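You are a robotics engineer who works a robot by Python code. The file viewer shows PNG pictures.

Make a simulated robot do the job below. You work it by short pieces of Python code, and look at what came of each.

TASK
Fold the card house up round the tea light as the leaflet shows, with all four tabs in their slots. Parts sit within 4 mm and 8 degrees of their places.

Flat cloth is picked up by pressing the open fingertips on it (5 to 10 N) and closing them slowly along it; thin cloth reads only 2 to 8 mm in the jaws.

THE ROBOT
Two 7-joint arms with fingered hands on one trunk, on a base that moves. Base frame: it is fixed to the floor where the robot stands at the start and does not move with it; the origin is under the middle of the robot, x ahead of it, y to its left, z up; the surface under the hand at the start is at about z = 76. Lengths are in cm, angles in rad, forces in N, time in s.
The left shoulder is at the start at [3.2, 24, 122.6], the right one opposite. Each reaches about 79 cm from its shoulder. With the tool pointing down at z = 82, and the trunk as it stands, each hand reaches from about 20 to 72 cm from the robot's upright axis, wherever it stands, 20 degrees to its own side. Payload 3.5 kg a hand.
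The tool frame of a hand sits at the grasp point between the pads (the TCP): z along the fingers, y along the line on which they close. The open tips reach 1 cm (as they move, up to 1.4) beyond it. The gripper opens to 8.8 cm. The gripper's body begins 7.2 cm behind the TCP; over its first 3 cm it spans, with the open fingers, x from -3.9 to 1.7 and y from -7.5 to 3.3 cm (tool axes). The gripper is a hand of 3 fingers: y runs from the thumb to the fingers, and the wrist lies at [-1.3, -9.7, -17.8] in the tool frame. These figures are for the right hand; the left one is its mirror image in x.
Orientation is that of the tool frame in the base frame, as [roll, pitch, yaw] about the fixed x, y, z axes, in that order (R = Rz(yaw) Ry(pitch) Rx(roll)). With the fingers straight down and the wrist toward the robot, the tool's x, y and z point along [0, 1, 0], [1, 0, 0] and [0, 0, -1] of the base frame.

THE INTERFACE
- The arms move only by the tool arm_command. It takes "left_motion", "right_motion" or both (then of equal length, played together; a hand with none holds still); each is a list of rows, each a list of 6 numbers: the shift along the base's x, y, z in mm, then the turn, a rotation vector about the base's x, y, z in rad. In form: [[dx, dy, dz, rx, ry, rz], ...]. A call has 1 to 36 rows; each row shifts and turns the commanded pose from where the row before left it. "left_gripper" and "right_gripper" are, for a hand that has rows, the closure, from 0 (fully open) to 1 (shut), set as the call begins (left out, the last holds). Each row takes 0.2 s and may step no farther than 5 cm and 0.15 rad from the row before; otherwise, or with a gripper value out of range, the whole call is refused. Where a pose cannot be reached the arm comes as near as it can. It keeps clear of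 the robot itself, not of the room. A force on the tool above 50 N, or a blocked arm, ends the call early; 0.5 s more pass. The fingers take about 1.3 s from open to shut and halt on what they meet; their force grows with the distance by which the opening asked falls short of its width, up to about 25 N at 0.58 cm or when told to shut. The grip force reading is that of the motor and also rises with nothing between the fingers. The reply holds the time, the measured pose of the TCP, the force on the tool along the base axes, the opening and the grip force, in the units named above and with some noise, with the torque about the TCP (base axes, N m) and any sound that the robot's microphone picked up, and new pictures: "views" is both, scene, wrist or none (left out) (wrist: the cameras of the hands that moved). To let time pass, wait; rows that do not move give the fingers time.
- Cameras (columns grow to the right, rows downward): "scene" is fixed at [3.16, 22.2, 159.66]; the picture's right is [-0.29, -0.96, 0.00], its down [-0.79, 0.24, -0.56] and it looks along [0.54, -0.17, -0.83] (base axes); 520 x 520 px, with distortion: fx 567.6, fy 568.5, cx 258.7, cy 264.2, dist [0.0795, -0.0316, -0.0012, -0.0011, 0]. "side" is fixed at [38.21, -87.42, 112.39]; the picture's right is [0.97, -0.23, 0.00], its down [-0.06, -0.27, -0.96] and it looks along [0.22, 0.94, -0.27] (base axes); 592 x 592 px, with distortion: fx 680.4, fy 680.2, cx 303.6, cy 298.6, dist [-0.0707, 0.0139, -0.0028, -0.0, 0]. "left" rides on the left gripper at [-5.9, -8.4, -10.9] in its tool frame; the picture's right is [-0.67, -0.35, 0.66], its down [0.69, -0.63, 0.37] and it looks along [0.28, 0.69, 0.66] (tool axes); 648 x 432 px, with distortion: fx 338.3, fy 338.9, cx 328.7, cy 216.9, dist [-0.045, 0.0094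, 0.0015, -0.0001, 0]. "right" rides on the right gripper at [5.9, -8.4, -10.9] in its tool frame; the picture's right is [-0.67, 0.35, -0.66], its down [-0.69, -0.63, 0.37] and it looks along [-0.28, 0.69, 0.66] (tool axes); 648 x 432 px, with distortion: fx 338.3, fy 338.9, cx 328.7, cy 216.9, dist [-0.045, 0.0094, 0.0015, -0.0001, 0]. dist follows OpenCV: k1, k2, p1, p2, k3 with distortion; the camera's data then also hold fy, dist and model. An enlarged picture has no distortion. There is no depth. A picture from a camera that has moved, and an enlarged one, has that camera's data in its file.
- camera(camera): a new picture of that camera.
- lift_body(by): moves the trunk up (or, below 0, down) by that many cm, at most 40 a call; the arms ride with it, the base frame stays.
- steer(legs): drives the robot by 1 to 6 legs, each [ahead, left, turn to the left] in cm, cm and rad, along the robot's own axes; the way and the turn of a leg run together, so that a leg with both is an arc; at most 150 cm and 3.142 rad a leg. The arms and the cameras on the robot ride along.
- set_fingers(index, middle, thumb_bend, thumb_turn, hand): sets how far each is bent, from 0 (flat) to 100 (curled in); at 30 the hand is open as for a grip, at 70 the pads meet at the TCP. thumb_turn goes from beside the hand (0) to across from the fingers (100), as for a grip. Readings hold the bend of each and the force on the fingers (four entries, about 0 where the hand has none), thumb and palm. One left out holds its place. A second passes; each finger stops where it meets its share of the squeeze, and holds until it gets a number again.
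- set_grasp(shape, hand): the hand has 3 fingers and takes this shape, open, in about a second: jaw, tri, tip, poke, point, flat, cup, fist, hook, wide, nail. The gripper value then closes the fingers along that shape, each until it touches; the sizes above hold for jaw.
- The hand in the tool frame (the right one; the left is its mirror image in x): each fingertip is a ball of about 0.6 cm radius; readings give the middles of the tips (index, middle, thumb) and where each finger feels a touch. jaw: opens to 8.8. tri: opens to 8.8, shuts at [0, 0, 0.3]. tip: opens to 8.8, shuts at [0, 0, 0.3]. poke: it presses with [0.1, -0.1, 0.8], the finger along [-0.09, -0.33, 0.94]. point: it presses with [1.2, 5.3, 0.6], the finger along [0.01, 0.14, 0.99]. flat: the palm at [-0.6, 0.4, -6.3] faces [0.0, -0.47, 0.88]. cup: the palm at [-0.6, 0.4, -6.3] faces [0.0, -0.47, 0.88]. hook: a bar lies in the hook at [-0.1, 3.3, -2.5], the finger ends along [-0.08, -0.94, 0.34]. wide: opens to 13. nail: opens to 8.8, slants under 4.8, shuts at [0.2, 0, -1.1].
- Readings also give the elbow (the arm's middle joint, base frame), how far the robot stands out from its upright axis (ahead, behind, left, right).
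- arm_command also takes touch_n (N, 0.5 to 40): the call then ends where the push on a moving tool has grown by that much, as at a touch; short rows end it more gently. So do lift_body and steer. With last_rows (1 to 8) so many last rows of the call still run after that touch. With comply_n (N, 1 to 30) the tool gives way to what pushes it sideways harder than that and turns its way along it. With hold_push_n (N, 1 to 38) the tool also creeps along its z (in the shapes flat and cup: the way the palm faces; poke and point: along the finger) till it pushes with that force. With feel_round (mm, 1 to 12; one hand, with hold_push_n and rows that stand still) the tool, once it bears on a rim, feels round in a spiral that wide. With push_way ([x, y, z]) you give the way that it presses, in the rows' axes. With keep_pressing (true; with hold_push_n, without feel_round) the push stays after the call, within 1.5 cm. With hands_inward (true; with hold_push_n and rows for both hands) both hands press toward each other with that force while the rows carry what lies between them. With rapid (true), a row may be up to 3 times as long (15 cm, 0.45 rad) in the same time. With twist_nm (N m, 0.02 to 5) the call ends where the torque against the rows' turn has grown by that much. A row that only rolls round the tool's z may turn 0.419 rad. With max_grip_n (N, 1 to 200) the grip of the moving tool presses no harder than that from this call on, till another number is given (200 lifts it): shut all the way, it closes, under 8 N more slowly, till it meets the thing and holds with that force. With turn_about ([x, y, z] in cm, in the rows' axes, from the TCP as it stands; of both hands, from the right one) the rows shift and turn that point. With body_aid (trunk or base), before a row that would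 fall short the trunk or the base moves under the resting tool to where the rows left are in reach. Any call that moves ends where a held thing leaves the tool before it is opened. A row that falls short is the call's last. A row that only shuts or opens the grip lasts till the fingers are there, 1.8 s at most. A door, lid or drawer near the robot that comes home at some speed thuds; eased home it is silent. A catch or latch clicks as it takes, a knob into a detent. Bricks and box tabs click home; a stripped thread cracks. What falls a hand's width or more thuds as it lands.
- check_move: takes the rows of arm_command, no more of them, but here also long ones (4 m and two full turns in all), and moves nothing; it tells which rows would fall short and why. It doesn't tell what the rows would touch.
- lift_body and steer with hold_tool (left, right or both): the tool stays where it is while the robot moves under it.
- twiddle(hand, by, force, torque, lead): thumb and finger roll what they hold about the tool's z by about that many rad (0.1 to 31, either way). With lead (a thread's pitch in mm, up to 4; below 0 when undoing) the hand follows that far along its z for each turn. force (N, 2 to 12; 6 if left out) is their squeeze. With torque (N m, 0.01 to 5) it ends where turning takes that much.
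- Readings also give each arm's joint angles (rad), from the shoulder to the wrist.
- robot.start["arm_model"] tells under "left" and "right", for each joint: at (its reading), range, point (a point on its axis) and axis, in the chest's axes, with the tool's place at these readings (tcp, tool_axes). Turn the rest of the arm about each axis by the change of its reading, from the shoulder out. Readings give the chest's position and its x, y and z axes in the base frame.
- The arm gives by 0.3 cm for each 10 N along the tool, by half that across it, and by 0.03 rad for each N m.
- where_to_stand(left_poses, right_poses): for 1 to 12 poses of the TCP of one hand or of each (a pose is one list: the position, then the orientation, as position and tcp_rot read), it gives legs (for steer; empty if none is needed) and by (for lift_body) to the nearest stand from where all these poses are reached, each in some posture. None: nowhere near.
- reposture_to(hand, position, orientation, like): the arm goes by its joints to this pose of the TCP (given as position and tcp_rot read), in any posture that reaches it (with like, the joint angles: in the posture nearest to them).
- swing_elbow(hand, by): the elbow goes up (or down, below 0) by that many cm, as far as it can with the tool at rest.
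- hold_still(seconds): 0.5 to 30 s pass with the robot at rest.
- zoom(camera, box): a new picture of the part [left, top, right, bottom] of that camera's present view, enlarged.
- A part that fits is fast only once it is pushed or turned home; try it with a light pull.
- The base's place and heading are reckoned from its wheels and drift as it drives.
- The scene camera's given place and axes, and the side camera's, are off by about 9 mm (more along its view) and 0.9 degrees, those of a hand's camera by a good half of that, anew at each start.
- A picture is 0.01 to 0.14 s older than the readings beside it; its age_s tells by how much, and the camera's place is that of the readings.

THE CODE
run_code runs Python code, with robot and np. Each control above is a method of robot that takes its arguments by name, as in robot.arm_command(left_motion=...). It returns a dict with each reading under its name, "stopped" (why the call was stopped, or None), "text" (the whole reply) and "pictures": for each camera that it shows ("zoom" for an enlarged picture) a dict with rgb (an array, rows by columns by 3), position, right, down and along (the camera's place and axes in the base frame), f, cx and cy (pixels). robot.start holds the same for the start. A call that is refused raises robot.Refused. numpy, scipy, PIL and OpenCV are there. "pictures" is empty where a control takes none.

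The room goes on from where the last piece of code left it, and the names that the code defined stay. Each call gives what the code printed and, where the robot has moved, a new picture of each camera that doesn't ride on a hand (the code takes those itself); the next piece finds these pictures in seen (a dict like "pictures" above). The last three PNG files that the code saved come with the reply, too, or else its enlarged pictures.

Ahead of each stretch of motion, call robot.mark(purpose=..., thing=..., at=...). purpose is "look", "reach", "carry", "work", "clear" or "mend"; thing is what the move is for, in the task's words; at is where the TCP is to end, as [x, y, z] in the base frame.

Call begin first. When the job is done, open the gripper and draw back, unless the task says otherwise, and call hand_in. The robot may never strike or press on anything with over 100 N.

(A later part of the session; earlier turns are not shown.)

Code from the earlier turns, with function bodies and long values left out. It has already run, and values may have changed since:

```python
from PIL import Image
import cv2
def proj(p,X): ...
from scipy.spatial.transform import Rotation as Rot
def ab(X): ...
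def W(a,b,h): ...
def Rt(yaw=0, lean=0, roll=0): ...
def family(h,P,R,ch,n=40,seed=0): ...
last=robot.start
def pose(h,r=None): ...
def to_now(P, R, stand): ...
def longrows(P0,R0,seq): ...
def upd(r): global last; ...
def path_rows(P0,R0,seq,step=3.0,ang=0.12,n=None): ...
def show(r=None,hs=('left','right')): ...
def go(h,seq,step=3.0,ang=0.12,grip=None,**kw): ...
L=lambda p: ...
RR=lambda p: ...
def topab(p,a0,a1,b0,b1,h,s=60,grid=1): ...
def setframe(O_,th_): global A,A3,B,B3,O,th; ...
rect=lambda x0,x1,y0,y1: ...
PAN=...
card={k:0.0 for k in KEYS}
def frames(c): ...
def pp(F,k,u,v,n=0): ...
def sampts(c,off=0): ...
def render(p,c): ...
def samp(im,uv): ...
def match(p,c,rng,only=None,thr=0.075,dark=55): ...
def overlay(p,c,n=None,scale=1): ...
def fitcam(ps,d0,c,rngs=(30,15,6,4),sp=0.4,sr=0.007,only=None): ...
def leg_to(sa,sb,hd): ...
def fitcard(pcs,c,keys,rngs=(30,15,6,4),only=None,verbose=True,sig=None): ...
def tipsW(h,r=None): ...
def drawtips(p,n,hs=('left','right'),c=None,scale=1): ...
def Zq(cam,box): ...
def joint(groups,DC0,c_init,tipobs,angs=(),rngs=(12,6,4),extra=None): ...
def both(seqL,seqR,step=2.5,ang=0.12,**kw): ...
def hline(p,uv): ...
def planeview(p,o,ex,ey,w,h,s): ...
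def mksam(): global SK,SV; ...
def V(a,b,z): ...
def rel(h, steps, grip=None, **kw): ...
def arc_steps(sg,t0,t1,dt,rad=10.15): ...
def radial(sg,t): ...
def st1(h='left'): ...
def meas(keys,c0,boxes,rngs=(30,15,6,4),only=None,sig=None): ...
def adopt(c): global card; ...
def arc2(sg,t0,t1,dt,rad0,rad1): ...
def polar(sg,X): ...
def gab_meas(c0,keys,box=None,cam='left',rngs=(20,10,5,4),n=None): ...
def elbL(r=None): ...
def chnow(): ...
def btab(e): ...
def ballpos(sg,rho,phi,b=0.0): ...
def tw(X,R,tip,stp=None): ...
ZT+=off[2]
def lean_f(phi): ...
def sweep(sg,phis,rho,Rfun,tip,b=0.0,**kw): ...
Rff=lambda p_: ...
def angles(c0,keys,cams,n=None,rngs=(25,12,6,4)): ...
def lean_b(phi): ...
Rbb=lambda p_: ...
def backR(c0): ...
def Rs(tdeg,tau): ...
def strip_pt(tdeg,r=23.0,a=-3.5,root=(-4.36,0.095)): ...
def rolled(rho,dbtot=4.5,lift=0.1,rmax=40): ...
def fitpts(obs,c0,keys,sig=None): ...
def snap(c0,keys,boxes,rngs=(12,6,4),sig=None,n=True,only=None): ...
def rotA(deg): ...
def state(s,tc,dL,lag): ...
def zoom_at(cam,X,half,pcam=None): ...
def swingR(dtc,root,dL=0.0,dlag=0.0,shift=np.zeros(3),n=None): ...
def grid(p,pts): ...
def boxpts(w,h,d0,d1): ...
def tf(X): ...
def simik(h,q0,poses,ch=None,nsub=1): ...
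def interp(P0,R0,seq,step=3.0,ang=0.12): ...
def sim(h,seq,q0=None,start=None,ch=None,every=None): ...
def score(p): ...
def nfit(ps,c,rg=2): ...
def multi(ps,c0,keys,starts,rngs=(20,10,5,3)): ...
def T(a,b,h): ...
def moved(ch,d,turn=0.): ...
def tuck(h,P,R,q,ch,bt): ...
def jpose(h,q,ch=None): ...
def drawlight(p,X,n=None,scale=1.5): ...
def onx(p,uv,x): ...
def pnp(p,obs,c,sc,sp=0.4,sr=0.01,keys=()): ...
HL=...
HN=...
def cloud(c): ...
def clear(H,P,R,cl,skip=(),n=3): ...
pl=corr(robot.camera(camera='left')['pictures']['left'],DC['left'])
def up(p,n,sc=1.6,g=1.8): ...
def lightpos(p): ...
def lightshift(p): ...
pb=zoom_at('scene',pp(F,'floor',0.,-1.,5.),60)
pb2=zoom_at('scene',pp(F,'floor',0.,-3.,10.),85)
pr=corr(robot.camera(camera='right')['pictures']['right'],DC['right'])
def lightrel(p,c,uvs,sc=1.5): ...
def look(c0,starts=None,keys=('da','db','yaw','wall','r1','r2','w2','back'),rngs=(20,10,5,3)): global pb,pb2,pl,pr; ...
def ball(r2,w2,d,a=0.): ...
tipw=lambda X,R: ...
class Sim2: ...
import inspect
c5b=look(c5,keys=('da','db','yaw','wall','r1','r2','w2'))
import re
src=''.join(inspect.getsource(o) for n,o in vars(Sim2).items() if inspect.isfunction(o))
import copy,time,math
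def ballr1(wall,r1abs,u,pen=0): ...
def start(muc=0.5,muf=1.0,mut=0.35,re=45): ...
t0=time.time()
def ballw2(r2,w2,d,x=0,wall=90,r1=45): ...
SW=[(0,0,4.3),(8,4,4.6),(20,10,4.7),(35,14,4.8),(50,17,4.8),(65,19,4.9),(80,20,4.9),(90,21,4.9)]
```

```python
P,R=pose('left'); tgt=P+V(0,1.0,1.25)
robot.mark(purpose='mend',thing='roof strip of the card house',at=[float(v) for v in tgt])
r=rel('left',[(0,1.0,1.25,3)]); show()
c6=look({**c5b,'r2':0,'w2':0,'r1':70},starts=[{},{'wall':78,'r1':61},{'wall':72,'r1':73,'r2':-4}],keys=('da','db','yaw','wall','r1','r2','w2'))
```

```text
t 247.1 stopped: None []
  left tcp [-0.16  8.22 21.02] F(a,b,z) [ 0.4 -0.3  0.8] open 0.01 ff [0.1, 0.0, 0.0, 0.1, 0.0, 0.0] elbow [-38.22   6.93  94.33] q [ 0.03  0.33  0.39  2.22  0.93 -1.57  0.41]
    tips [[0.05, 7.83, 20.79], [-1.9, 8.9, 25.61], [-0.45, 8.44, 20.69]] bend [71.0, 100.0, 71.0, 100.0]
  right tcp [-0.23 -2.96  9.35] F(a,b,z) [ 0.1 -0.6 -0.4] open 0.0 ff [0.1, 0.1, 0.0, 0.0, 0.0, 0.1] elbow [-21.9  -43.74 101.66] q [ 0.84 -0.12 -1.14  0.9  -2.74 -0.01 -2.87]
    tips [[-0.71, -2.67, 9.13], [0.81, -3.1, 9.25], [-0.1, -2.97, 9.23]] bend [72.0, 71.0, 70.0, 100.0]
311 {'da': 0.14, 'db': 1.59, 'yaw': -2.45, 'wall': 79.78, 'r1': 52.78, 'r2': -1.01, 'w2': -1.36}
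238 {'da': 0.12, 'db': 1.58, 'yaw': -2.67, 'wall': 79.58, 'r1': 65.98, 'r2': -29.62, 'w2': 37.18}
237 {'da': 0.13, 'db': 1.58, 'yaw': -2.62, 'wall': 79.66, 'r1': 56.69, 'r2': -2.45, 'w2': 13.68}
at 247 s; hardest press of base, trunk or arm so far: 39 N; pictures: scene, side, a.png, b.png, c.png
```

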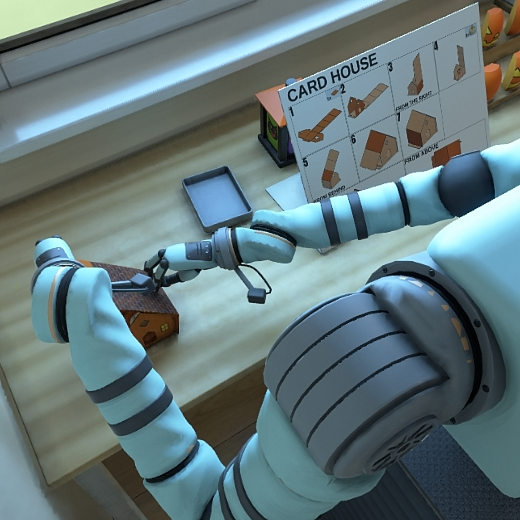

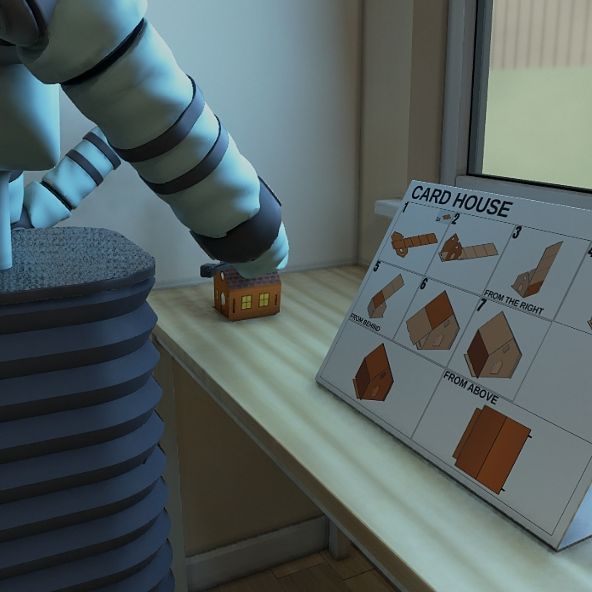

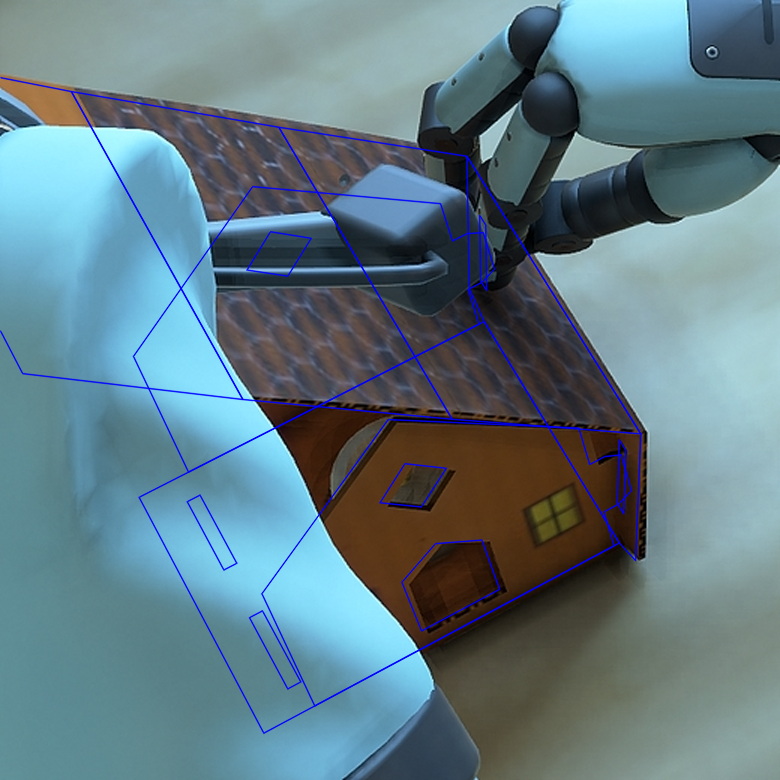

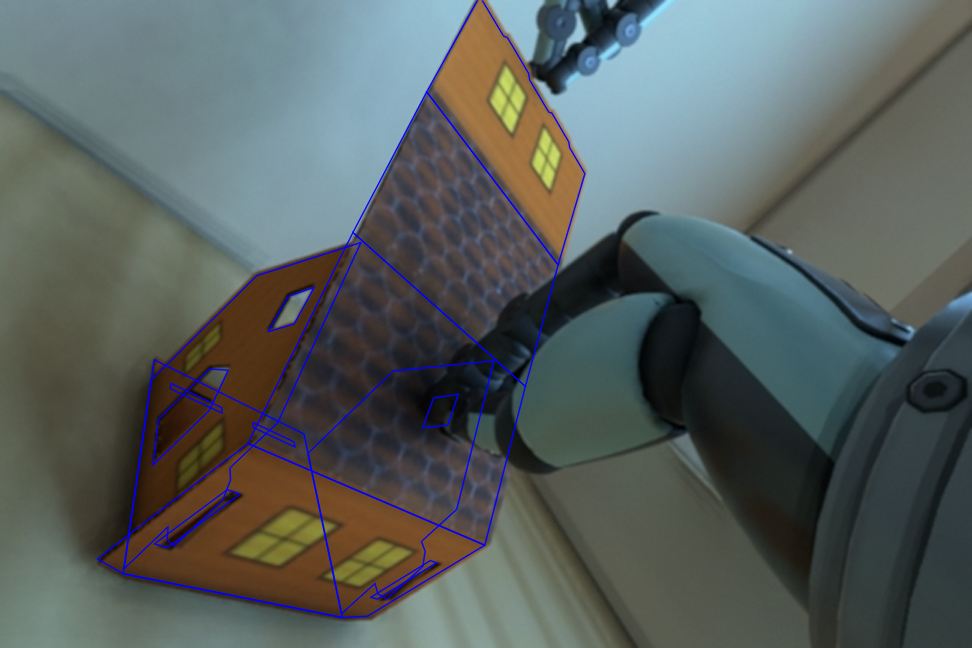

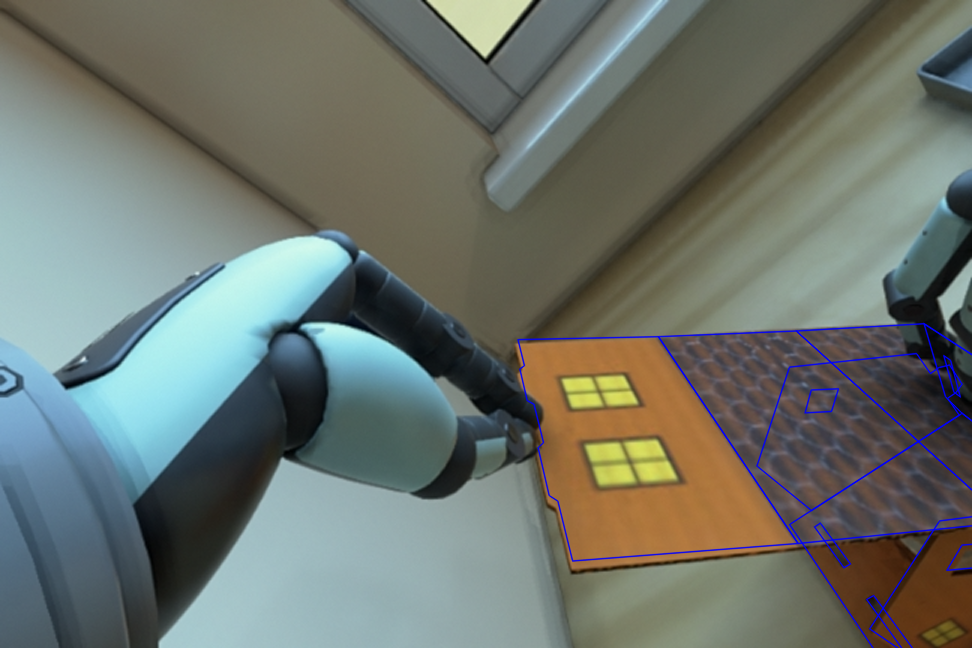

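```python
PL,RL=pose('left')
z1=zoom_at('right',PL,40); z2=zoom_at('left',PL,50); z3=zoom_at('right',pose('right')[0],60)
def drawtips(p,h,c,n,sc=1.5,g=1.6):
    im=overlay(p,c,None,sc); im=np.clip(im.astype('float32')*g,0,255).astype('uint8'); P,R=pose(h)
    for X in np.array(last[h+'_fingertips'])@R.T+P:
        u,v=(proj(p,X)[0]+.5)*sc-.5; rr=0.6*p['f']/((X-p['position'])@np.asarray(p['along']))*sc
        cv2.circle(im,(int(u),int(v)),int(rr),(255,0,0),1)
    Image.fromarray(im).save(n)
drawtips(z1,'left',c6,'a.png'); drawtips(z2,'left',c6,'b.png'); drawtips(z3,'right',c6,'c.png',g=2.2)
Fk=frames(c6)
for h,k in (('left','w2'),('right','r1')):
    P,R=pose(h); o,U,V_,N=Fk[k]
    for X in np.array(last[h+'_fingertips'])@R.T+P: print(h,np.round([(X-o)@U,(X-o)@V_,(X-o)@N],2))
```

```text
left [ 6.33 -0.36 -0.96]
left [10.65 -2.36 -3.32]
left [ 6.64 -0.89 -0.45]
right [ 2.99 -0.67 -1.19]
right [ 2.82  0.87 -1.54]
right [ 2.87 -0.05 -1.47]
at 247 s; hardest press of base, trunk or arm so far: 39 N; pictures: a.png, b.png, c.png
```

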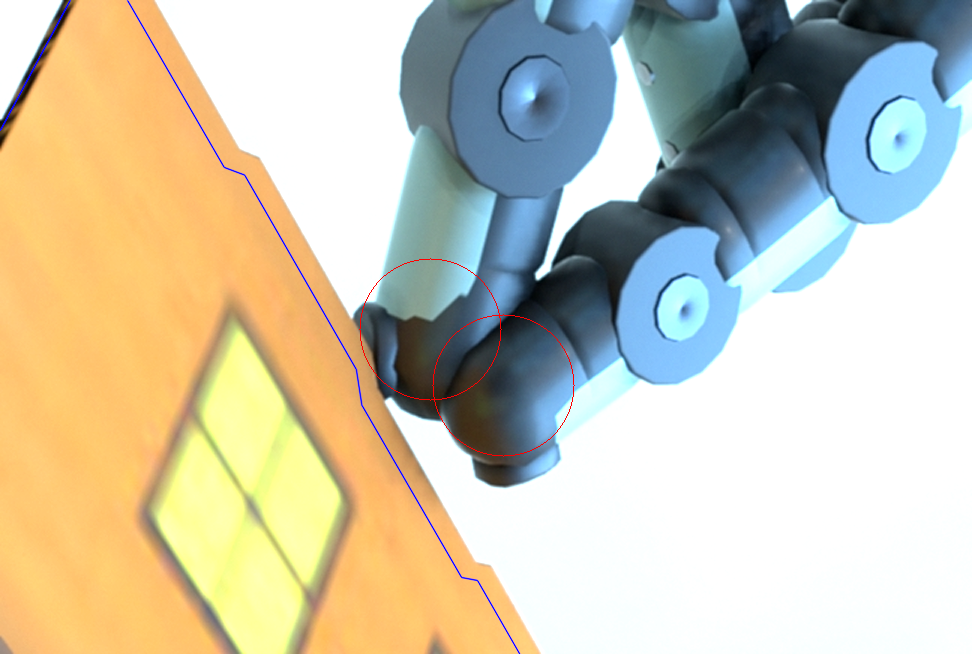

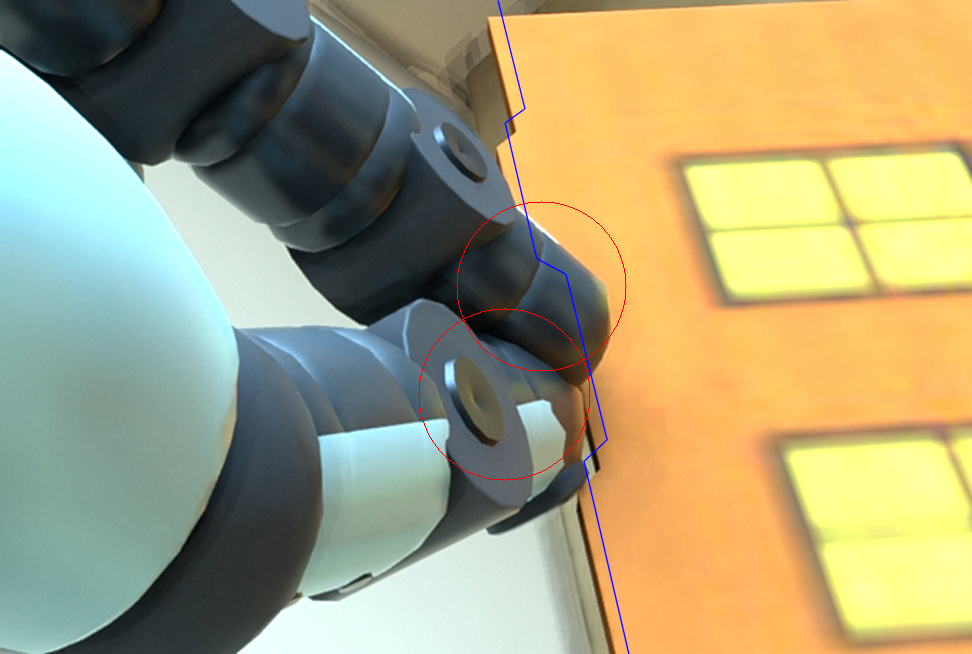

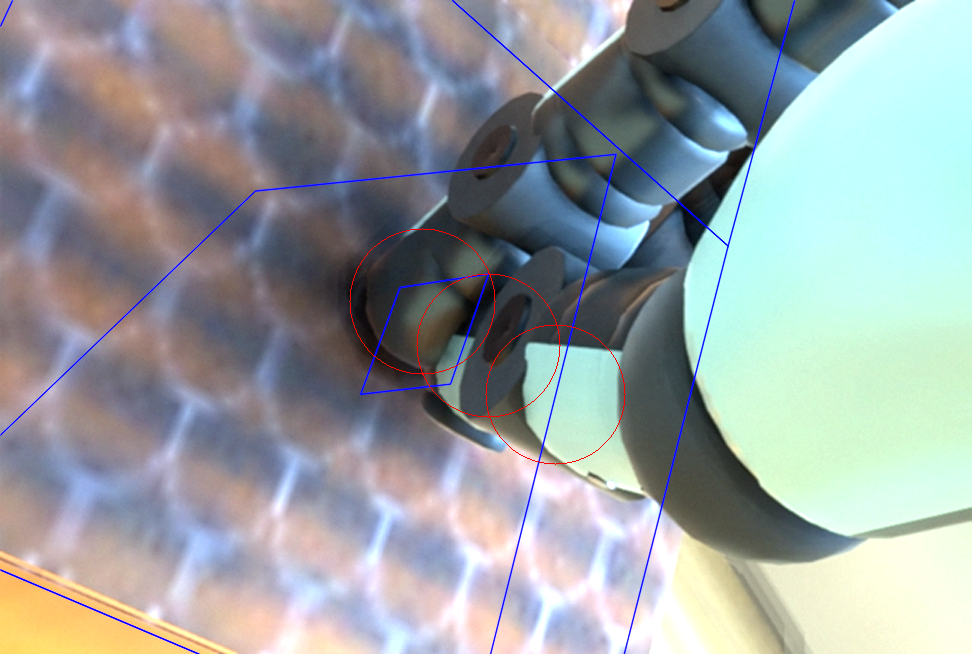

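```python
adopt(c6); c6=dict(card); print(card); print('house in table frame',tf(W(0,0,0)))
show()
cph1={**card,'db':0.2,'wall':90.,'r1':45.}
def seqsweep(yw=0,rollend=21,leanend=5):
    tab=[(8,4,4.6,0),(20,10,4.7,0.05),(35,14,4.8,0.2),(50,16,4.8,0.4),(65,17,4.9,0.6),(80,18,4.9,0.85),(90,20,4.9,1)]
    return [tipw(ball(r2,w2,d),Rt(yw*f,18+(leanend-18)*f,rollend*f)) for r2,w2,d,f in tab],tab
for yw,ro in ((2.5,21),(8,21),(8,17)):
    sq,tab=seqsweep(yw,ro); sq.append(tipw(ball(90,34,4.7),Rt(yw,5,ro+2))); sq.append(tipw(ball(90,45,4.5),Rt(yw,5,ro+2))); tab+=[(90,34),(90,45)]
    print('yaw',yw,'roll',ro); sim('left',sq)
    for w,t in zip(sq[-4:],tab[-4:]):
        print('     ',t[:2],clear(HL,*w,cloud({**cph1,'r2':t[0],'w2':t[1]}),n=6))
print(HN)
```

```text
{'da': 0.0, 'db': 0.0, 'dz': 0.12, 'yaw': 0.0, 'tilta': 0, 'tiltb': 0, 'back': 91.0, 'front': 90.3, 'wall': 79.78483159952096, 'r1': 52.77646074291013, 'r2': -1.0112431195078042, 'w2': -1.3563187268728938}
house in table frame [[ 0.5 -0.1  0. ]]
t 247.1 stopped: None []
  left tcp [-0.59  6.61 21.02] F(a,b,z) [ 0.4 -0.3  0.8] open 0.01 ff [0.1, 0.0, 0.0, 0.1, 0.0, 0.0] elbow [-38.55   3.7   94.33] q [ 0.03  0.33  0.39  2.22  0.93 -1.57  0.41]
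    tips [[-0.36, 6.23, 20.79], [-2.36, 7.22, 25.61], [-0.89, 6.82, 20.69]] bend [71.0, 100.0, 71.0, 100.0]
  right tcp [-0.18 -4.55  9.35] F(a,b,z) [ 0.2 -0.6 -0.4] open 0.0 ff [0.1, 0.1, 0.0, 0.0, 0.0, 0.1] elbow [-20.08 -46.22 101.66] q [ 0.84 -0.12 -1.14  0.9  -2.74 -0.01 -2.87]
    tips [[-0.67, -4.28, 9.13], [0.87, -4.65, 9.25], [-0.05, -4.56, 9.23]] bend [72.0, 71.0, 70.0, 100.0]
yaw 2.5 roll 21
  tcp [-0.2  8.9 17.7] q [-0.01  0.35  0.42  2.08  0.97 -1.39  0.22] elbow_t [-39.5   3.9  18.8] wrist_t [-14.5  10.   31.6] err 0.0
  tcp [-0.2 10.4 15.4] q [-0.02  0.36  0.43  1.99  1.01 -1.31  0.13] elbow_t [-39.9   4.2  18.9] wrist_t [-14.3  11.8  29.4] err 0.0
  tcp [-0.2 11.4 12.3] q [-0.02  0.37  0.44  1.87  1.07 -1.26  0.06] elbow_t [-39.9   4.5  19.1] wrist_t [-13.8  13.7  26.7] err 0.0
  tcp [-0.2 11.4  9.2] q [-0.01  0.38  0.43  1.76  1.13 -1.23  0.01] elbow_t [-39.5   4.6  19.1] wrist_t [-13.1  14.9  24.1] err 0.0
  tcp [-0.1 10.7  6.3] q [ 0.01  0.37  0.42  1.65  1.18 -1.22 -0.03] elbow_t [-38.9   4.3  19. ] wrist_t [-12.4  15.3  21.4] err 0.0
  tcp [-0.1  9.1  3.7] q [ 0.04  0.36  0.4   1.55  1.23 -1.22 -0.03] elbow_t [-38.    3.9  18.9] wrist_t [-11.6  15.2  19. ] err 0.0
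  tcp [-0.1  7.6  2.3] q [ 0.05  0.34  0.39  1.51  1.24 -1.23 -0.02] elbow_t [-37.5   3.4  18.7] wrist_t [-11.1  14.5  17.5] err 0.0
  tcp [-0.1  6.5  1.9] q [ 0.05  0.32  0.38  1.5   1.26 -1.22 -0.02] elbow_t [-37.5   2.9  18.5] wrist_t [-11.1  14.   16.9] err 0.0
  tcp [-0.1  5.6  1.9] q [ 0.05  0.31  0.37  1.52  1.24 -1.22 -0.01] elbow_t [-37.7   2.4  18.3] wrist_t [-11.1  13.1  16.9] err 0.0
      (80, 18) ttip-w2 0.1, itip-w2 0.2, tIP-w2 0.9, iDIP-w2 1.1, iPIP-w2 2.4, tMCP-w2 2.8
      (90, 20) ttip-w2 0.1, itip-w2 0.2, tIP-w2 0.9, iDIP-w2 0.9, iPIP-w2 2.0, tMCP-w2 2.5
      (90, 34) ttip-w2 0.2, itip-w2 0.2, iDIP-w2 0.7, tIP-w2 0.7, iPIP-w2 1.4, tMCP-w2 1.9
      (90, 45) ttip-w2 0.2, itip-w2 0.2, iDIP-w2 0.5, tIP-w2 0.5, iPIP-w2 0.8, tMCP-w2 1.3
yaw 8 roll 21
  tcp [-0.2  8.9 17.7] q [-0.01  0.35  0.42  2.08  0.97 -1.39  0.22] elbow_t [-39.5   3.9  18.8] wrist_t [-14.5  10.   31.6] err 0.0
  tcp [-0.2 10.4 15.4] q [-0.02  0.36  0.43  1.99  1.   -1.31  0.14] elbow_t [-39.9   4.1  18.9] wrist_t [-14.3  11.8  29.4] err 0.0
  tcp [-0.2 11.4 12.3] q [-0.02  0.36  0.44  1.88  1.04 -1.26  0.08] elbow_t [-39.9   4.2  19. ] wrist_t [-13.9  13.4  26.7] err 0.0
  tcp [-0.2 11.4  9.2] q [-0.01  0.35  0.44  1.78  1.08 -1.23  0.05] elbow_t [-39.6   4.   18.9] wrist_t [-13.3  14.3  24.1] err 0.0
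  tcp [-0.2 10.7  6.3] q [ 0.01  0.34  0.43  1.68  1.11 -1.21  0.03] elbow_t [-39.1   3.5  18.7] wrist_t [-12.7  14.6  21.4] err 0.0
  tcp [-0.2  9.1  3.7] q [ 0.03  0.31  0.42  1.6   1.13 -1.2   0.04] elbow_t [-38.4   2.7  18.4] wrist_t [-12.1  14.2  19. ] err 0.0
  tcp [-0.2  7.6  2.3] q [ 0.04  0.29  0.41  1.56  1.14 -1.19  0.06] elbow_t [-38.1   2.   18.2] wrist_t [-11.7  13.4  17.5] err 0.0
  tcp [-0.2  6.5  1.9] q [ 0.04  0.27  0.4   1.55  1.15 -1.19  0.06] elbow_t [-38.2   1.5  18. ] wrist_t [-11.8  12.9  16.9] err 0.0
  tcp [-0.2  5.6  1.9] q [ 0.03  0.25  0.39  1.57  1.13 -1.18  0.07] elbow_t [-38.3   0.9  17.8] wrist_t [-11.8  12.   16.9] err 0.0
      (80, 18) ttip-w2 0.0, itip-w2 0.2, tIP-w2 0.8, iDIP-w2 1.2, iPIP-w2 2.5, tMCP-w2 2.6
      (90, 20) ttip-w2 0.0, itip-w2 0.2, tIP-w2 0.7, iDIP-w2 1.0, iPIP-w2 2.2, tMCP-w2 2.2
      (90, 34) ttip-w2 0.1, itip-w2 0.3, tIP-w2 0.5, iDIP-w2 0.8, iPIP-w2 1.6, tMCP-w2 1.6
      (90, 45) ttip-w2 0.1, itip-w2 0.3, tIP-w2 0.3, iDIP-w2 0.6, tMCP-w2 1.0, iPIP-w2 1.0
yaw 8 roll 17
  tcp [-0.2  8.9 17.7] q [-0.01  0.35  0.42  2.08  0.97 -1.39  0.22] elbow_t [-39.5   3.9  18.8] wrist_t [-14.5  10.   31.6] err 0.0
  tcp [-0.2 10.4 15.4] q [-0.02  0.36  0.43  2.    1.   -1.31  0.14] elbow_t [-39.9   4.1  18.9] wrist_t [-14.3  11.7  29.4] err 0.0
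  tcp [-0.2 11.4 12.3] q [-0.02  0.36  0.44  1.89  1.02 -1.26  0.08] elbow_t [-40.    4.1  18.9] wrist_t [-13.9  13.2  26.8] err 0.0
  tcp [-0.2 11.4  9.2] q [-0.01  0.35  0.43  1.79  1.04 -1.23  0.05] elbow_t [-39.6   3.7  18.8] wrist_t [-13.2  13.8  24.2] err 0.0
  tcp [-0.2 10.6  6.3] q [ 0.01  0.32  0.42  1.7   1.05 -1.2   0.04] elbow_t [-39.1   3.1  18.5] wrist_t [-12.7  13.8  21.6] err 0.0
  tcp [-0.2  9.1  3.8] q [ 0.02  0.29  0.41  1.63  1.05 -1.2   0.06] elbow_t [-38.5   2.2  18.2] wrist_t [-12.   13.2  19.4] err 0.0
  tcp [-0.2  7.6  2.3] q [ 0.03  0.27  0.4   1.6   1.04 -1.19  0.09] elbow_t [-38.2   1.4  18. ] wrist_t [-11.6  12.3  18. ] err 0.0
  tcp [-0.2  6.5  1.9] q [ 0.03  0.25  0.39  1.59  1.06 -1.18  0.08] elbow_t [-38.3   0.9  17.8] wrist_t [-11.7  11.7  17.4] err 0.0
  tcp [-0.2  5.6  1.9] q [ 0.03  0.23  0.38  1.61  1.03 -1.18  0.1 ] elbow_t [-38.4   0.3  17.7] wrist_t [-11.7  10.8  17.4] err 0.0
      (80, 18) ttip-w2 0.0, itip-w2 0.2, tIP-w2 0.8, iDIP-w2 1.1, iPIP-w2 2.4, tMCP-w2 2.5
      (90, 20) ttip-w2 0.1, itip-w2 0.3, tIP-w2 0.6, iDIP-w2 1.0, iPIP-w2 2.0, tMCP-w2 2.1
      (90, 34) ttip-w2 0.1, itip-w2 0.3, tIP-w2 0.5, iDIP-w2 0.7, tMCP-w2 1.4, iPIP-w2 1.4
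      (90, 45) ttip-w2 0.1, tIP-w2 0.3, itip-w2 0.3, iDIP-w2 0.5, tMCP-w2 0.7, iPIP-w2 0.8
['itip', 'iDIP', 'iPIP', 'iph', 'iMCP', 'mMCP', 'mph', 'mPIP', 'mDIP', 'ttip', 'tIP', 'tMCP', 'then', 'then2', 'palm', 'palm2', 'flange', 'wrist', 'cam', 'brk']
at 247 s; hardest press of base, trunk or arm so far: 39 N; pictures: none, as the robot has not moved
```

```python
def ballq(wall,r1,r2,w2,d,db=0.,a=0.2,da=0.,yaw=0.,off=0.695):
    Fk=frames({**card,'da':da,'db':db,'yaw':yaw,'wall':wall,'r1':r1,'r2':r2,'w2':w2}); return pp(Fk,'w2',d,a,-off)
RL0=Rt(2.5,18,0)
PL,RL=pose('left'); X=W(0.1,7.3,17.85); wL=tipw(X,RL0); print(ab(wL[0])-[0,0,ZT], Rot.from_matrix(RL0@RL.T).magnitude())
rowsL=[[0.]*6]*3+path_rows(PL,RL,[wL],step=0.7)
dR=V(0.25,1.3,0.55); rowsR=[[float(v) for v in np.r_[dR*10/5,0,0,0]]]*5
rowsR+=[[0.]*6]*(len(rowsL)-len(rowsR)); print(len(rowsL))
robot.mark(purpose='work',thing='first roof half',at=[float(v) for v in pose('right')[0]+dR])
upd(robot.arm_command(left_motion=rowsL,right_motion=rowsR)); show()
c7=look({**card,'wall':81.5,'r1':58,'r2':0,'w2':0},starts=[{},{'db':0.4},{'wall':85,'r1':53},{'db':0.8}],keys=('da','db','yaw','wall','r1','r2','w2'))
```

```text
[[-0.09        7.52       18.10570571]] 0.008379684692991163
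8
t 249.2 stopped: None []
  left tcp [-0.05  7.47 18.29] F(a,b,z) [0.1 0.2 0.1] open 0.01 ff [0.0, 0.0, 0.0, 0.0, 0.0, 0.0] elbow [-39.53   2.92  94.36] q [ 0.    0.32  0.39  2.13  0.9  -1.43  0.31]
    tips [[0.17, 7.09, 18.07], [-1.84, 8.15, 22.87], [-0.35, 7.68, 17.96]] bend [71.0, 100.0, 71.0, 100.0]
  right tcp [ 0.   -3.27  9.78] F(a,b,z) [ 0.5  0.2 -0.9] open 0.0 ff [0.0, 0.0, 0.0, 0.0, 0.0, 0.0] elbow [-20.1  -44.63 102.4 ] q [ 0.87 -0.17 -1.14  0.84 -2.74 -0.03 -2.86]
    tips [[-0.49, -3.0, 9.56], [1.05, -3.37, 9.68], [0.13, -3.28, 9.66]] bend [72.0, 71.0, 70.0, 100.0]
253 {'da': -0.06, 'db': -0.09, 'yaw': 0.52, 'wall': 87.59, 'r1': 50.5, 'r2': 2.37, 'w2': 4.92}
253 {'da': -0.06, 'db': -0.09, 'yaw': 0.52, 'wall': 87.59, 'r1': 50.5, 'r2': 2.35, 'w2': 4.93}
253 {'da': -0.06, 'db': -0.08, 'yaw': 0.52, 'wall': 87.56, 'r1': 50.42, 'r2': 2.6, 'w2': 4.77}
at 249 s; hardest press of base, trunk or arm so far: 39 N; pictures: scene, side, a.png, b.png, c.png
```

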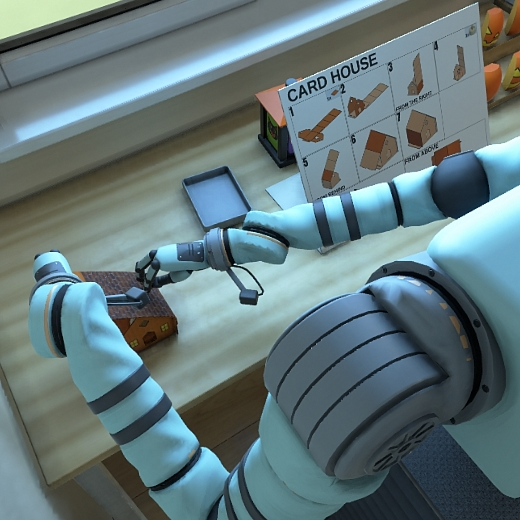

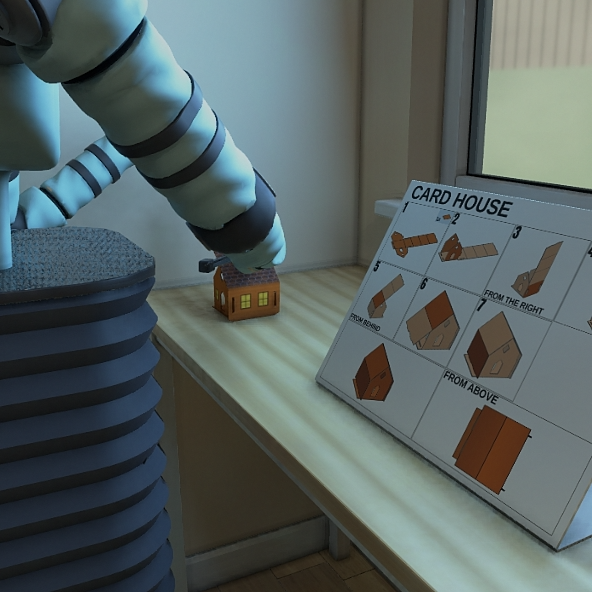

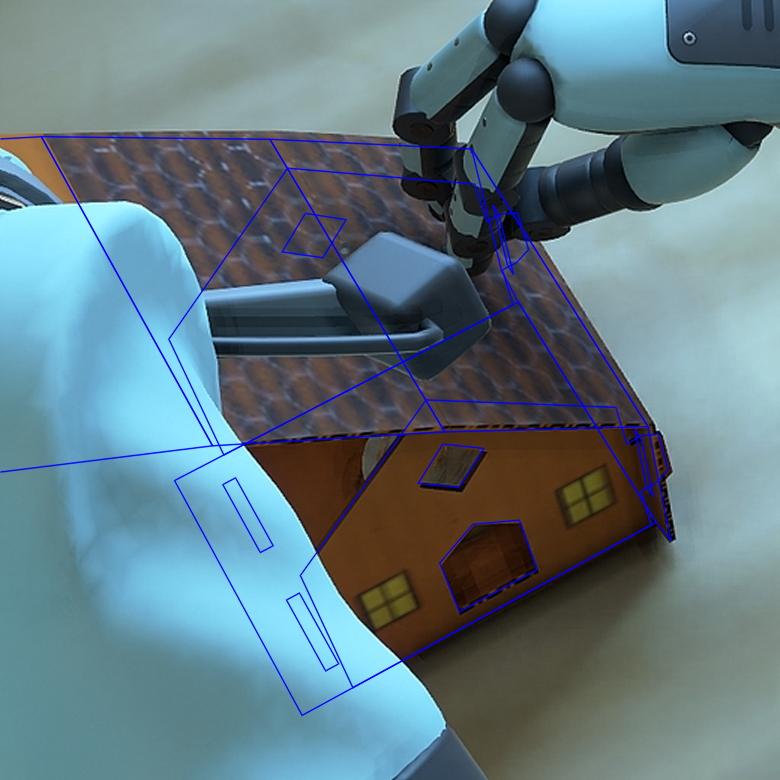

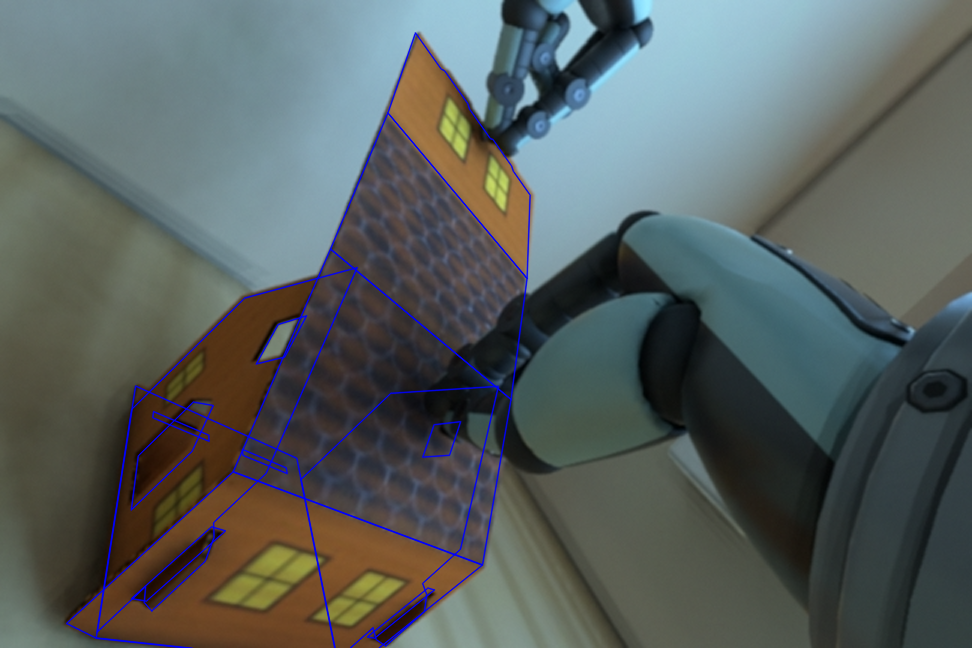

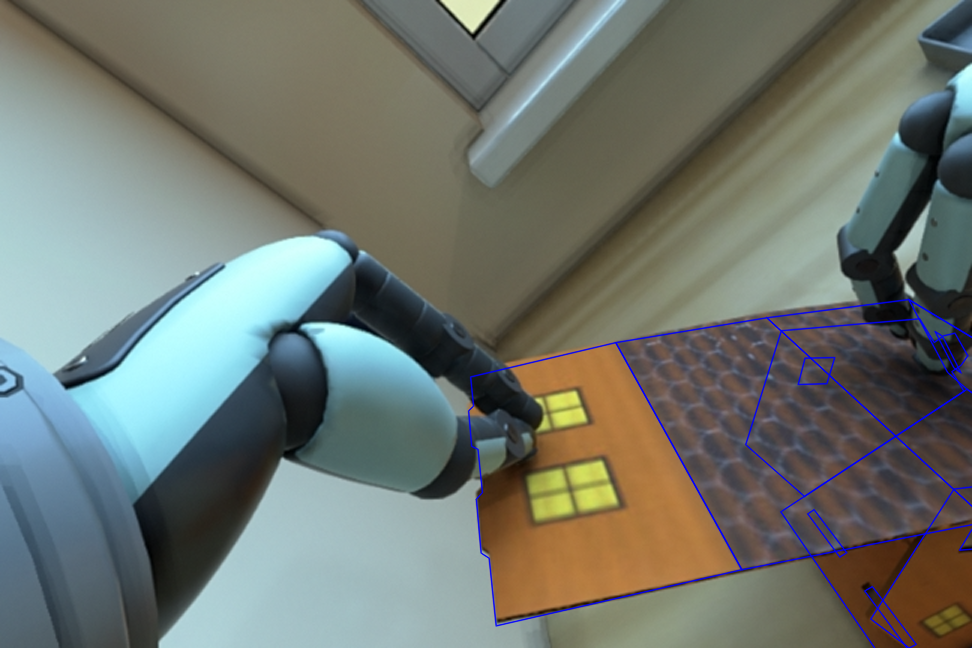

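```python
def tipsrel(c,pairs=(('left','w2'),('right','r1'))):
    Fk=frames(c)
    for h,k in pairs:
        P,R=pose(h); o,U,V_,N=Fk[k]
        print(h,k,[np.round([(X-o)@U,(X-o)@V_,(X-o)@N],2).tolist() for X in np.array(last[h+'_fingertips'])@R.T+P])
tipsrel(c7)
ST=[((87.6,49,16,8,4.3),0.0),((87.8,48,33,11,4.4),0.08),((88.2,47,50,13,4.5),0.2),((88.6,46,66,15,4.6),0.42),((89,45.3,80,16,4.7),0.75),((89.5,45,89,19,4.8),1.0)]
def Rs(f): return Rt(2.5+1.0*f,18-13*f,21*f)
sq=[tipw(ballq(*s_,off=0.85),Rs(f)) for s_,f in ST]
sim('left',sq)
for w,(s_,f) in zip(sq,ST): print(s_,clear(HL,*w,cloud({**card,**dict(zip(('wall','r1','r2','w2'),s_[:4]))}),n=4))
robot.mark(purpose='work',thing='second roof half',at=[float(v) for v in sq[3][0]])
r=go('left',sq[:4],step=1.1,ang=0.05); show()
c8=look({**c7,'wall':88.6,'r1':46,'r2':66,'w2':15},starts=[{},{'r2':60,'w2':20},{'r2':70,'w2':10}],keys=('da','db','yaw','wall','r1','r2','w2')); tipsrel(c8)
```

```text
left w2 [[4.11, 0.3, -1.74], [7.72, -1.7, -5.08], [4.54, -0.22, -1.31]]
right r1 [[3.5, -0.45, -1.36], [3.29, 1.08, -1.7], [3.36, 0.17, -1.62]]
  tcp [ 0.   9.4 15.8] q [-0.02  0.32  0.4   2.04  0.89 -1.32  0.2 ] elbow_t [-39.9   3.1  18.5] wrist_t [-14.3   9.9  29.7] err 0.0
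  tcp [ 0.  10.6 12.9] q [-0.03  0.33  0.41  1.94  0.93 -1.23  0.11] elbow_t [-40.3   3.4  18.6] wrist_t [-14.1  11.5  27. ] err 0.0
  tcp [ 0.  10.8  9.7] q [-0.03  0.33  0.4   1.83  0.97 -1.16  0.04] elbow_t [-40.4   3.4  18.6] wrist_t [-13.7  12.6  24.1] err 0.0
  tcp [ 0.  10.2  6.7] q [-0.01  0.34  0.39  1.72  1.04 -1.14  0.  ] elbow_t [-39.8   3.5  18.7] wrist_t [-13.   13.3  21.6] err 0.0
  tcp [0.1 8.9 4.3] q [ 0.02  0.35  0.37  1.6   1.16 -1.17  0.01] elbow_t [-38.7   3.9  18.9] wrist_t [-11.8  14.1  19.5] err 0.0
  tcp [0.1 7.7 2.7] q [ 0.05  0.36  0.36  1.52  1.23 -1.2   0.02] elbow_t [-37.7   3.9  19. ] wrist_t [-11.   14.4  17.9] err 0.0
(87.6, 49, 16, 8, 4.3) ttip-w2 -0.1, itip-w2 0.2, tIP-w2 0.7, iDIP-w2 1.6
(87.8, 48, 33, 11, 4.4) ttip-w2 -0.1, itip-w2 0.3, tIP-w2 0.8, iDIP-w2 1.7
(88.2, 47, 50, 13, 4.5) ttip-w2 0.0, itip-w2 0.4, tIP-w2 0.9, iDIP-w2 1.6
(88.6, 46, 66, 15, 4.6) ttip-w2 0.1, itip-w2 0.4, tIP-w2 0.9, iDIP-w2 1.4
(89, 45.3, 80, 16, 4.7) ttip-w2 0.2, itip-w2 0.4, tIP-w2 1.0, iDIP-w2 1.3
(89.5, 45, 89, 19, 4.8) ttip-w2 0.2, itip-w2 0.4, tIP-w2 1.0, iDIP-w2 1.1
t 252.0 stopped: None []
  left tcp [-0.03 10.11  6.5 ] F(a,b,z) [-0.2  0.5  0.5] open 0.01 ff [0.0, 0.1, 0.1, 0.0, 0.0, 0.1] elbow [-40.35   3.33  94.28] q [-0.02  0.33  0.39  1.74  1.04 -1.15  0.01]
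    tips [[0.2, 9.92, 6.25], [-1.27, 11.47, 10.87], [-0.53, 10.33, 6.06]] bend [70.0, 99.0, 70.0, 100.0]
  right tcp [ 0.01 -3.27  9.78] F(a,b,z) [-0.2  1.   0.7] open 0.0 ff [0.1, 0.1, 0.0, 0.0, 0.1, 0.0] elbow [-20.46 -44.82 102.05] q [ 0.87 -0.17 -1.14  0.84 -2.74 -0.03 -2.86]
    tips [[-0.48, -2.99, 9.56], [1.05, -3.36, 9.68], [0.14, -3.27, 9.66]] bend [72.0, 71.0, 70.0, 100.0]
268 {'da': -0.02, 'db': -0.2, 'yaw': 0.32, 'wall': 89.34, 'r1': 48.78, 'r2': 67.61, 'w2': 2.83}
266 {'da': -0.01, 'db': -0.19, 'yaw': 0.42, 'wall': 89.47, 'r1': 48.65, 'r2': 67.68, 'w2': 2.67}
260 {'da': -0.03, 'db': -0.2, 'yaw': 0.27, 'wall': 89.31, 'r1': 49.1, 'r2': 67.25, 'w2': 2.79}
left w2 [[4.49, 0.28, -0.83], [3.66, -1.18, -5.64], [4.95, -0.45, -0.86]]
right r1 [[3.45, -0.48, -1.4], [3.24, 1.06, -1.74], [3.3, 0.14, -1.66]]
at 253 s; hardest press of base, trunk or arm so far: 39 N; pictures: scene, side, a.png, b.png, c.png
```

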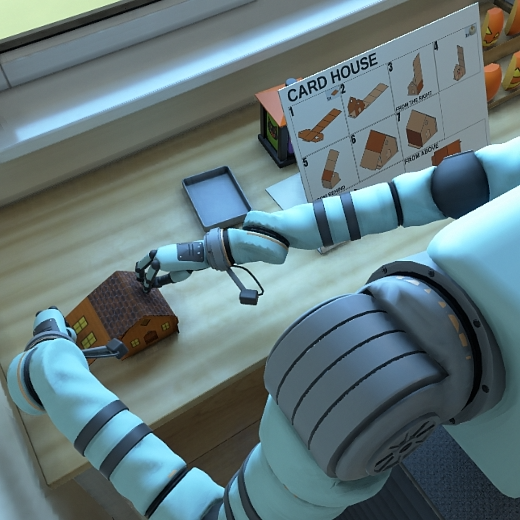

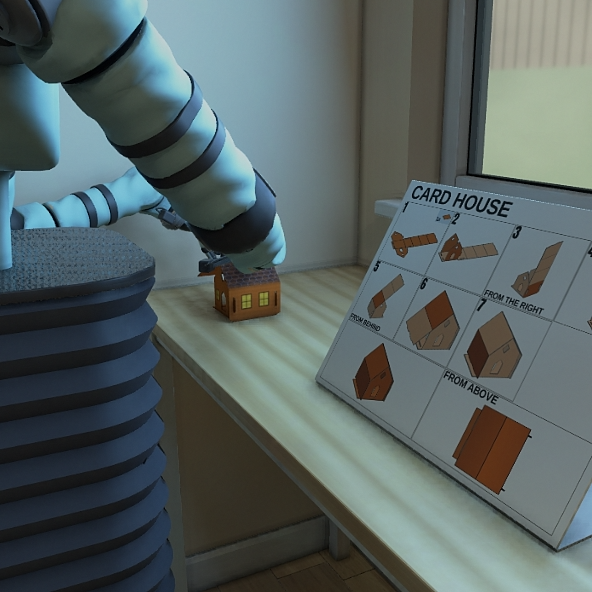

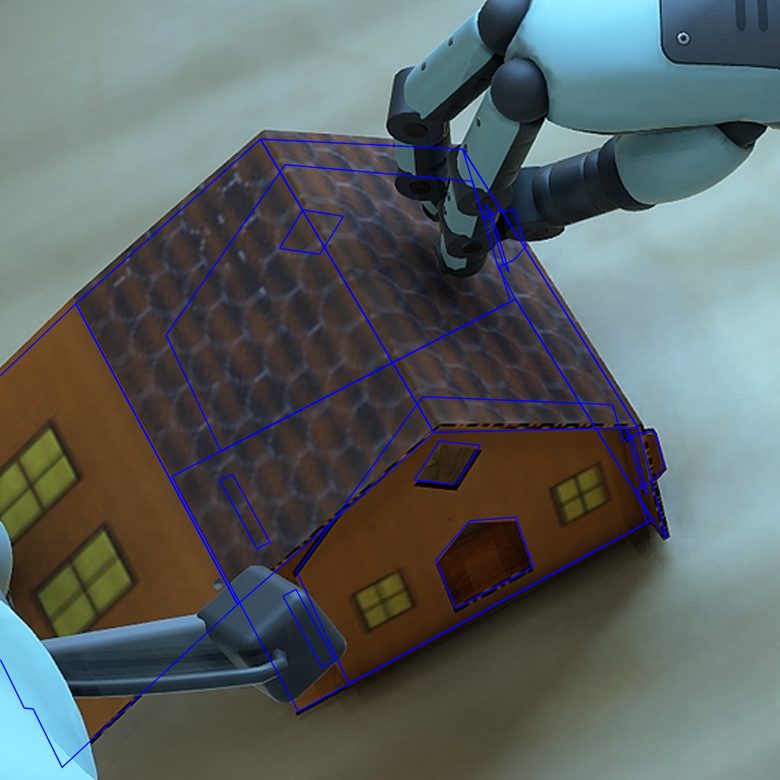

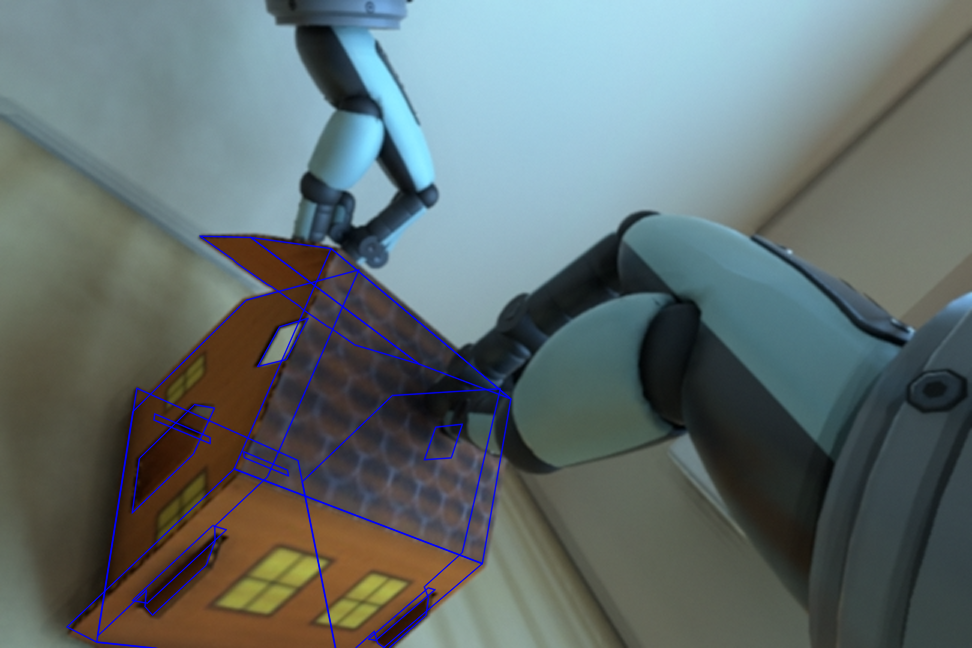

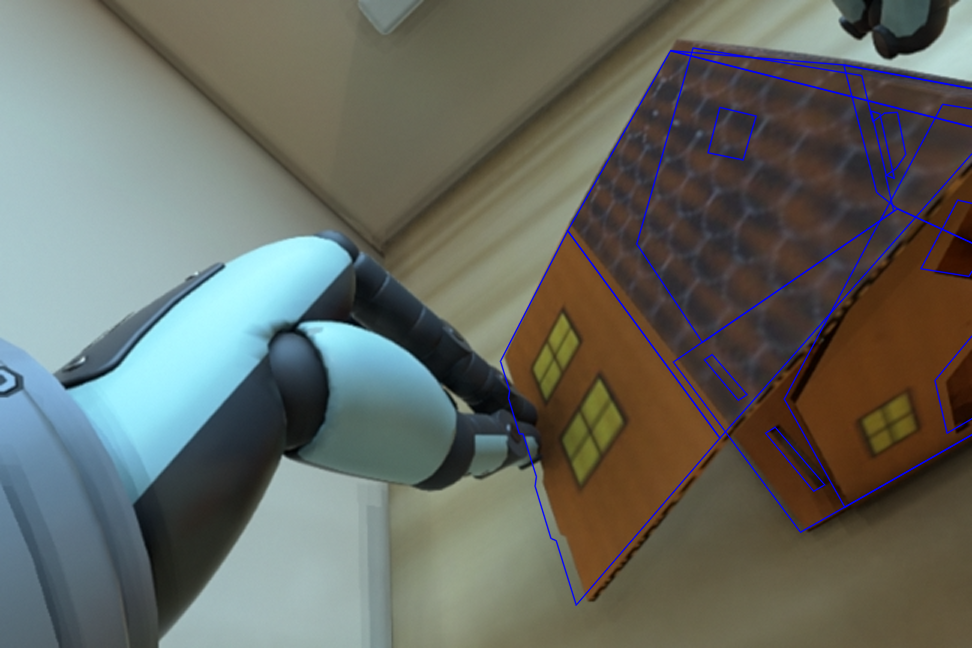

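```python
keys=['da','db','yaw','wall','r1','r2','w2']
c8=multi([pb,pb2,pr,pl],{**c8},keys,[{},{'r1':45,'r2':68,'w2':10},{'r1':46,'r2':66,'w2':14},{'r1':45,'r2':70,'w2':6}],rngs=(10,6,4,3))
c8l=multi([pl],{**c8},keys+['dz'],[{},{'r1':45,'r2':68,'w2':10}],rngs=(10,6,4,3))
c8s=multi([pb,pb2],{**c8},keys,[{},{'r1':45,'r2':68,'w2':10}],rngs=(10,6,4,3))
tipsrel(c8); tipsrel(c8l)
overlay(pb,c8,'a.png',1.5); overlay(pl,c8l,'c.png',1.6); overlay(pr,c8,'b.png',1.5)
```

```text
333 {'da': -0.01, 'db': -0.23, 'yaw': 1.04, 'wall': 90.13, 'r1': 45.91, 'r2': 71.01, 'w2': 2.13}
329 {'da': -0.01, 'db': -0.23, 'yaw': 1.03, 'wall': 90.09, 'r1': 45.68, 'r2': 71.25, 'w2': 2.45}
328 {'da': -0.01, 'db': -0.23, 'yaw': 1.03, 'wall': 90.11, 'r1': 45.65, 'r2': 71.26, 'w2': 2.49}
185 {'da': -0.02, 'db': -0.25, 'yaw': 0.93, 'wall': 89.54, 'r1': 44.02, 'r2': 70.28, 'w2': 5.87, 'dz': -0.3}
184 {'da': -0.02, 'db': -0.25, 'yaw': 0.94, 'wall': 89.53, 'r1': 44.03, 'r2': 70.3, 'w2': 5.83, 'dz': -0.3}
144 {'da': -0.03, 'db': -0.17, 'yaw': 0.79, 'wall': 89.58, 'r1': 50.22, 'r2': 64.09, 'w2': 6.99}
139 {'da': -0.04, 'db': -0.17, 'yaw': 0.63, 'wall': 89.5, 'r1': 49.16, 'r2': 65.87, 'w2': 5.89}
left w2 [[4.64, 0.4, -0.92], [3.77, -1.05, -5.73], [5.11, -0.32, -0.97]]
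right r1 [[3.46, -0.52, -1.3], [3.26, 1.01, -1.66], [3.33, 0.09, -1.58]]
left w2 [[4.78, 0.39, -0.96], [3.87, -1.06, -5.76], [5.25, -0.33, -1.01]]
right r1 [[3.88, -0.5, -1.38], [3.69, 1.03, -1.74], [3.75, 0.11, -1.66]]
at 253 s; hardest press of base, trunk or arm so far: 39 N; pictures: a.png, c.png, b.png
```

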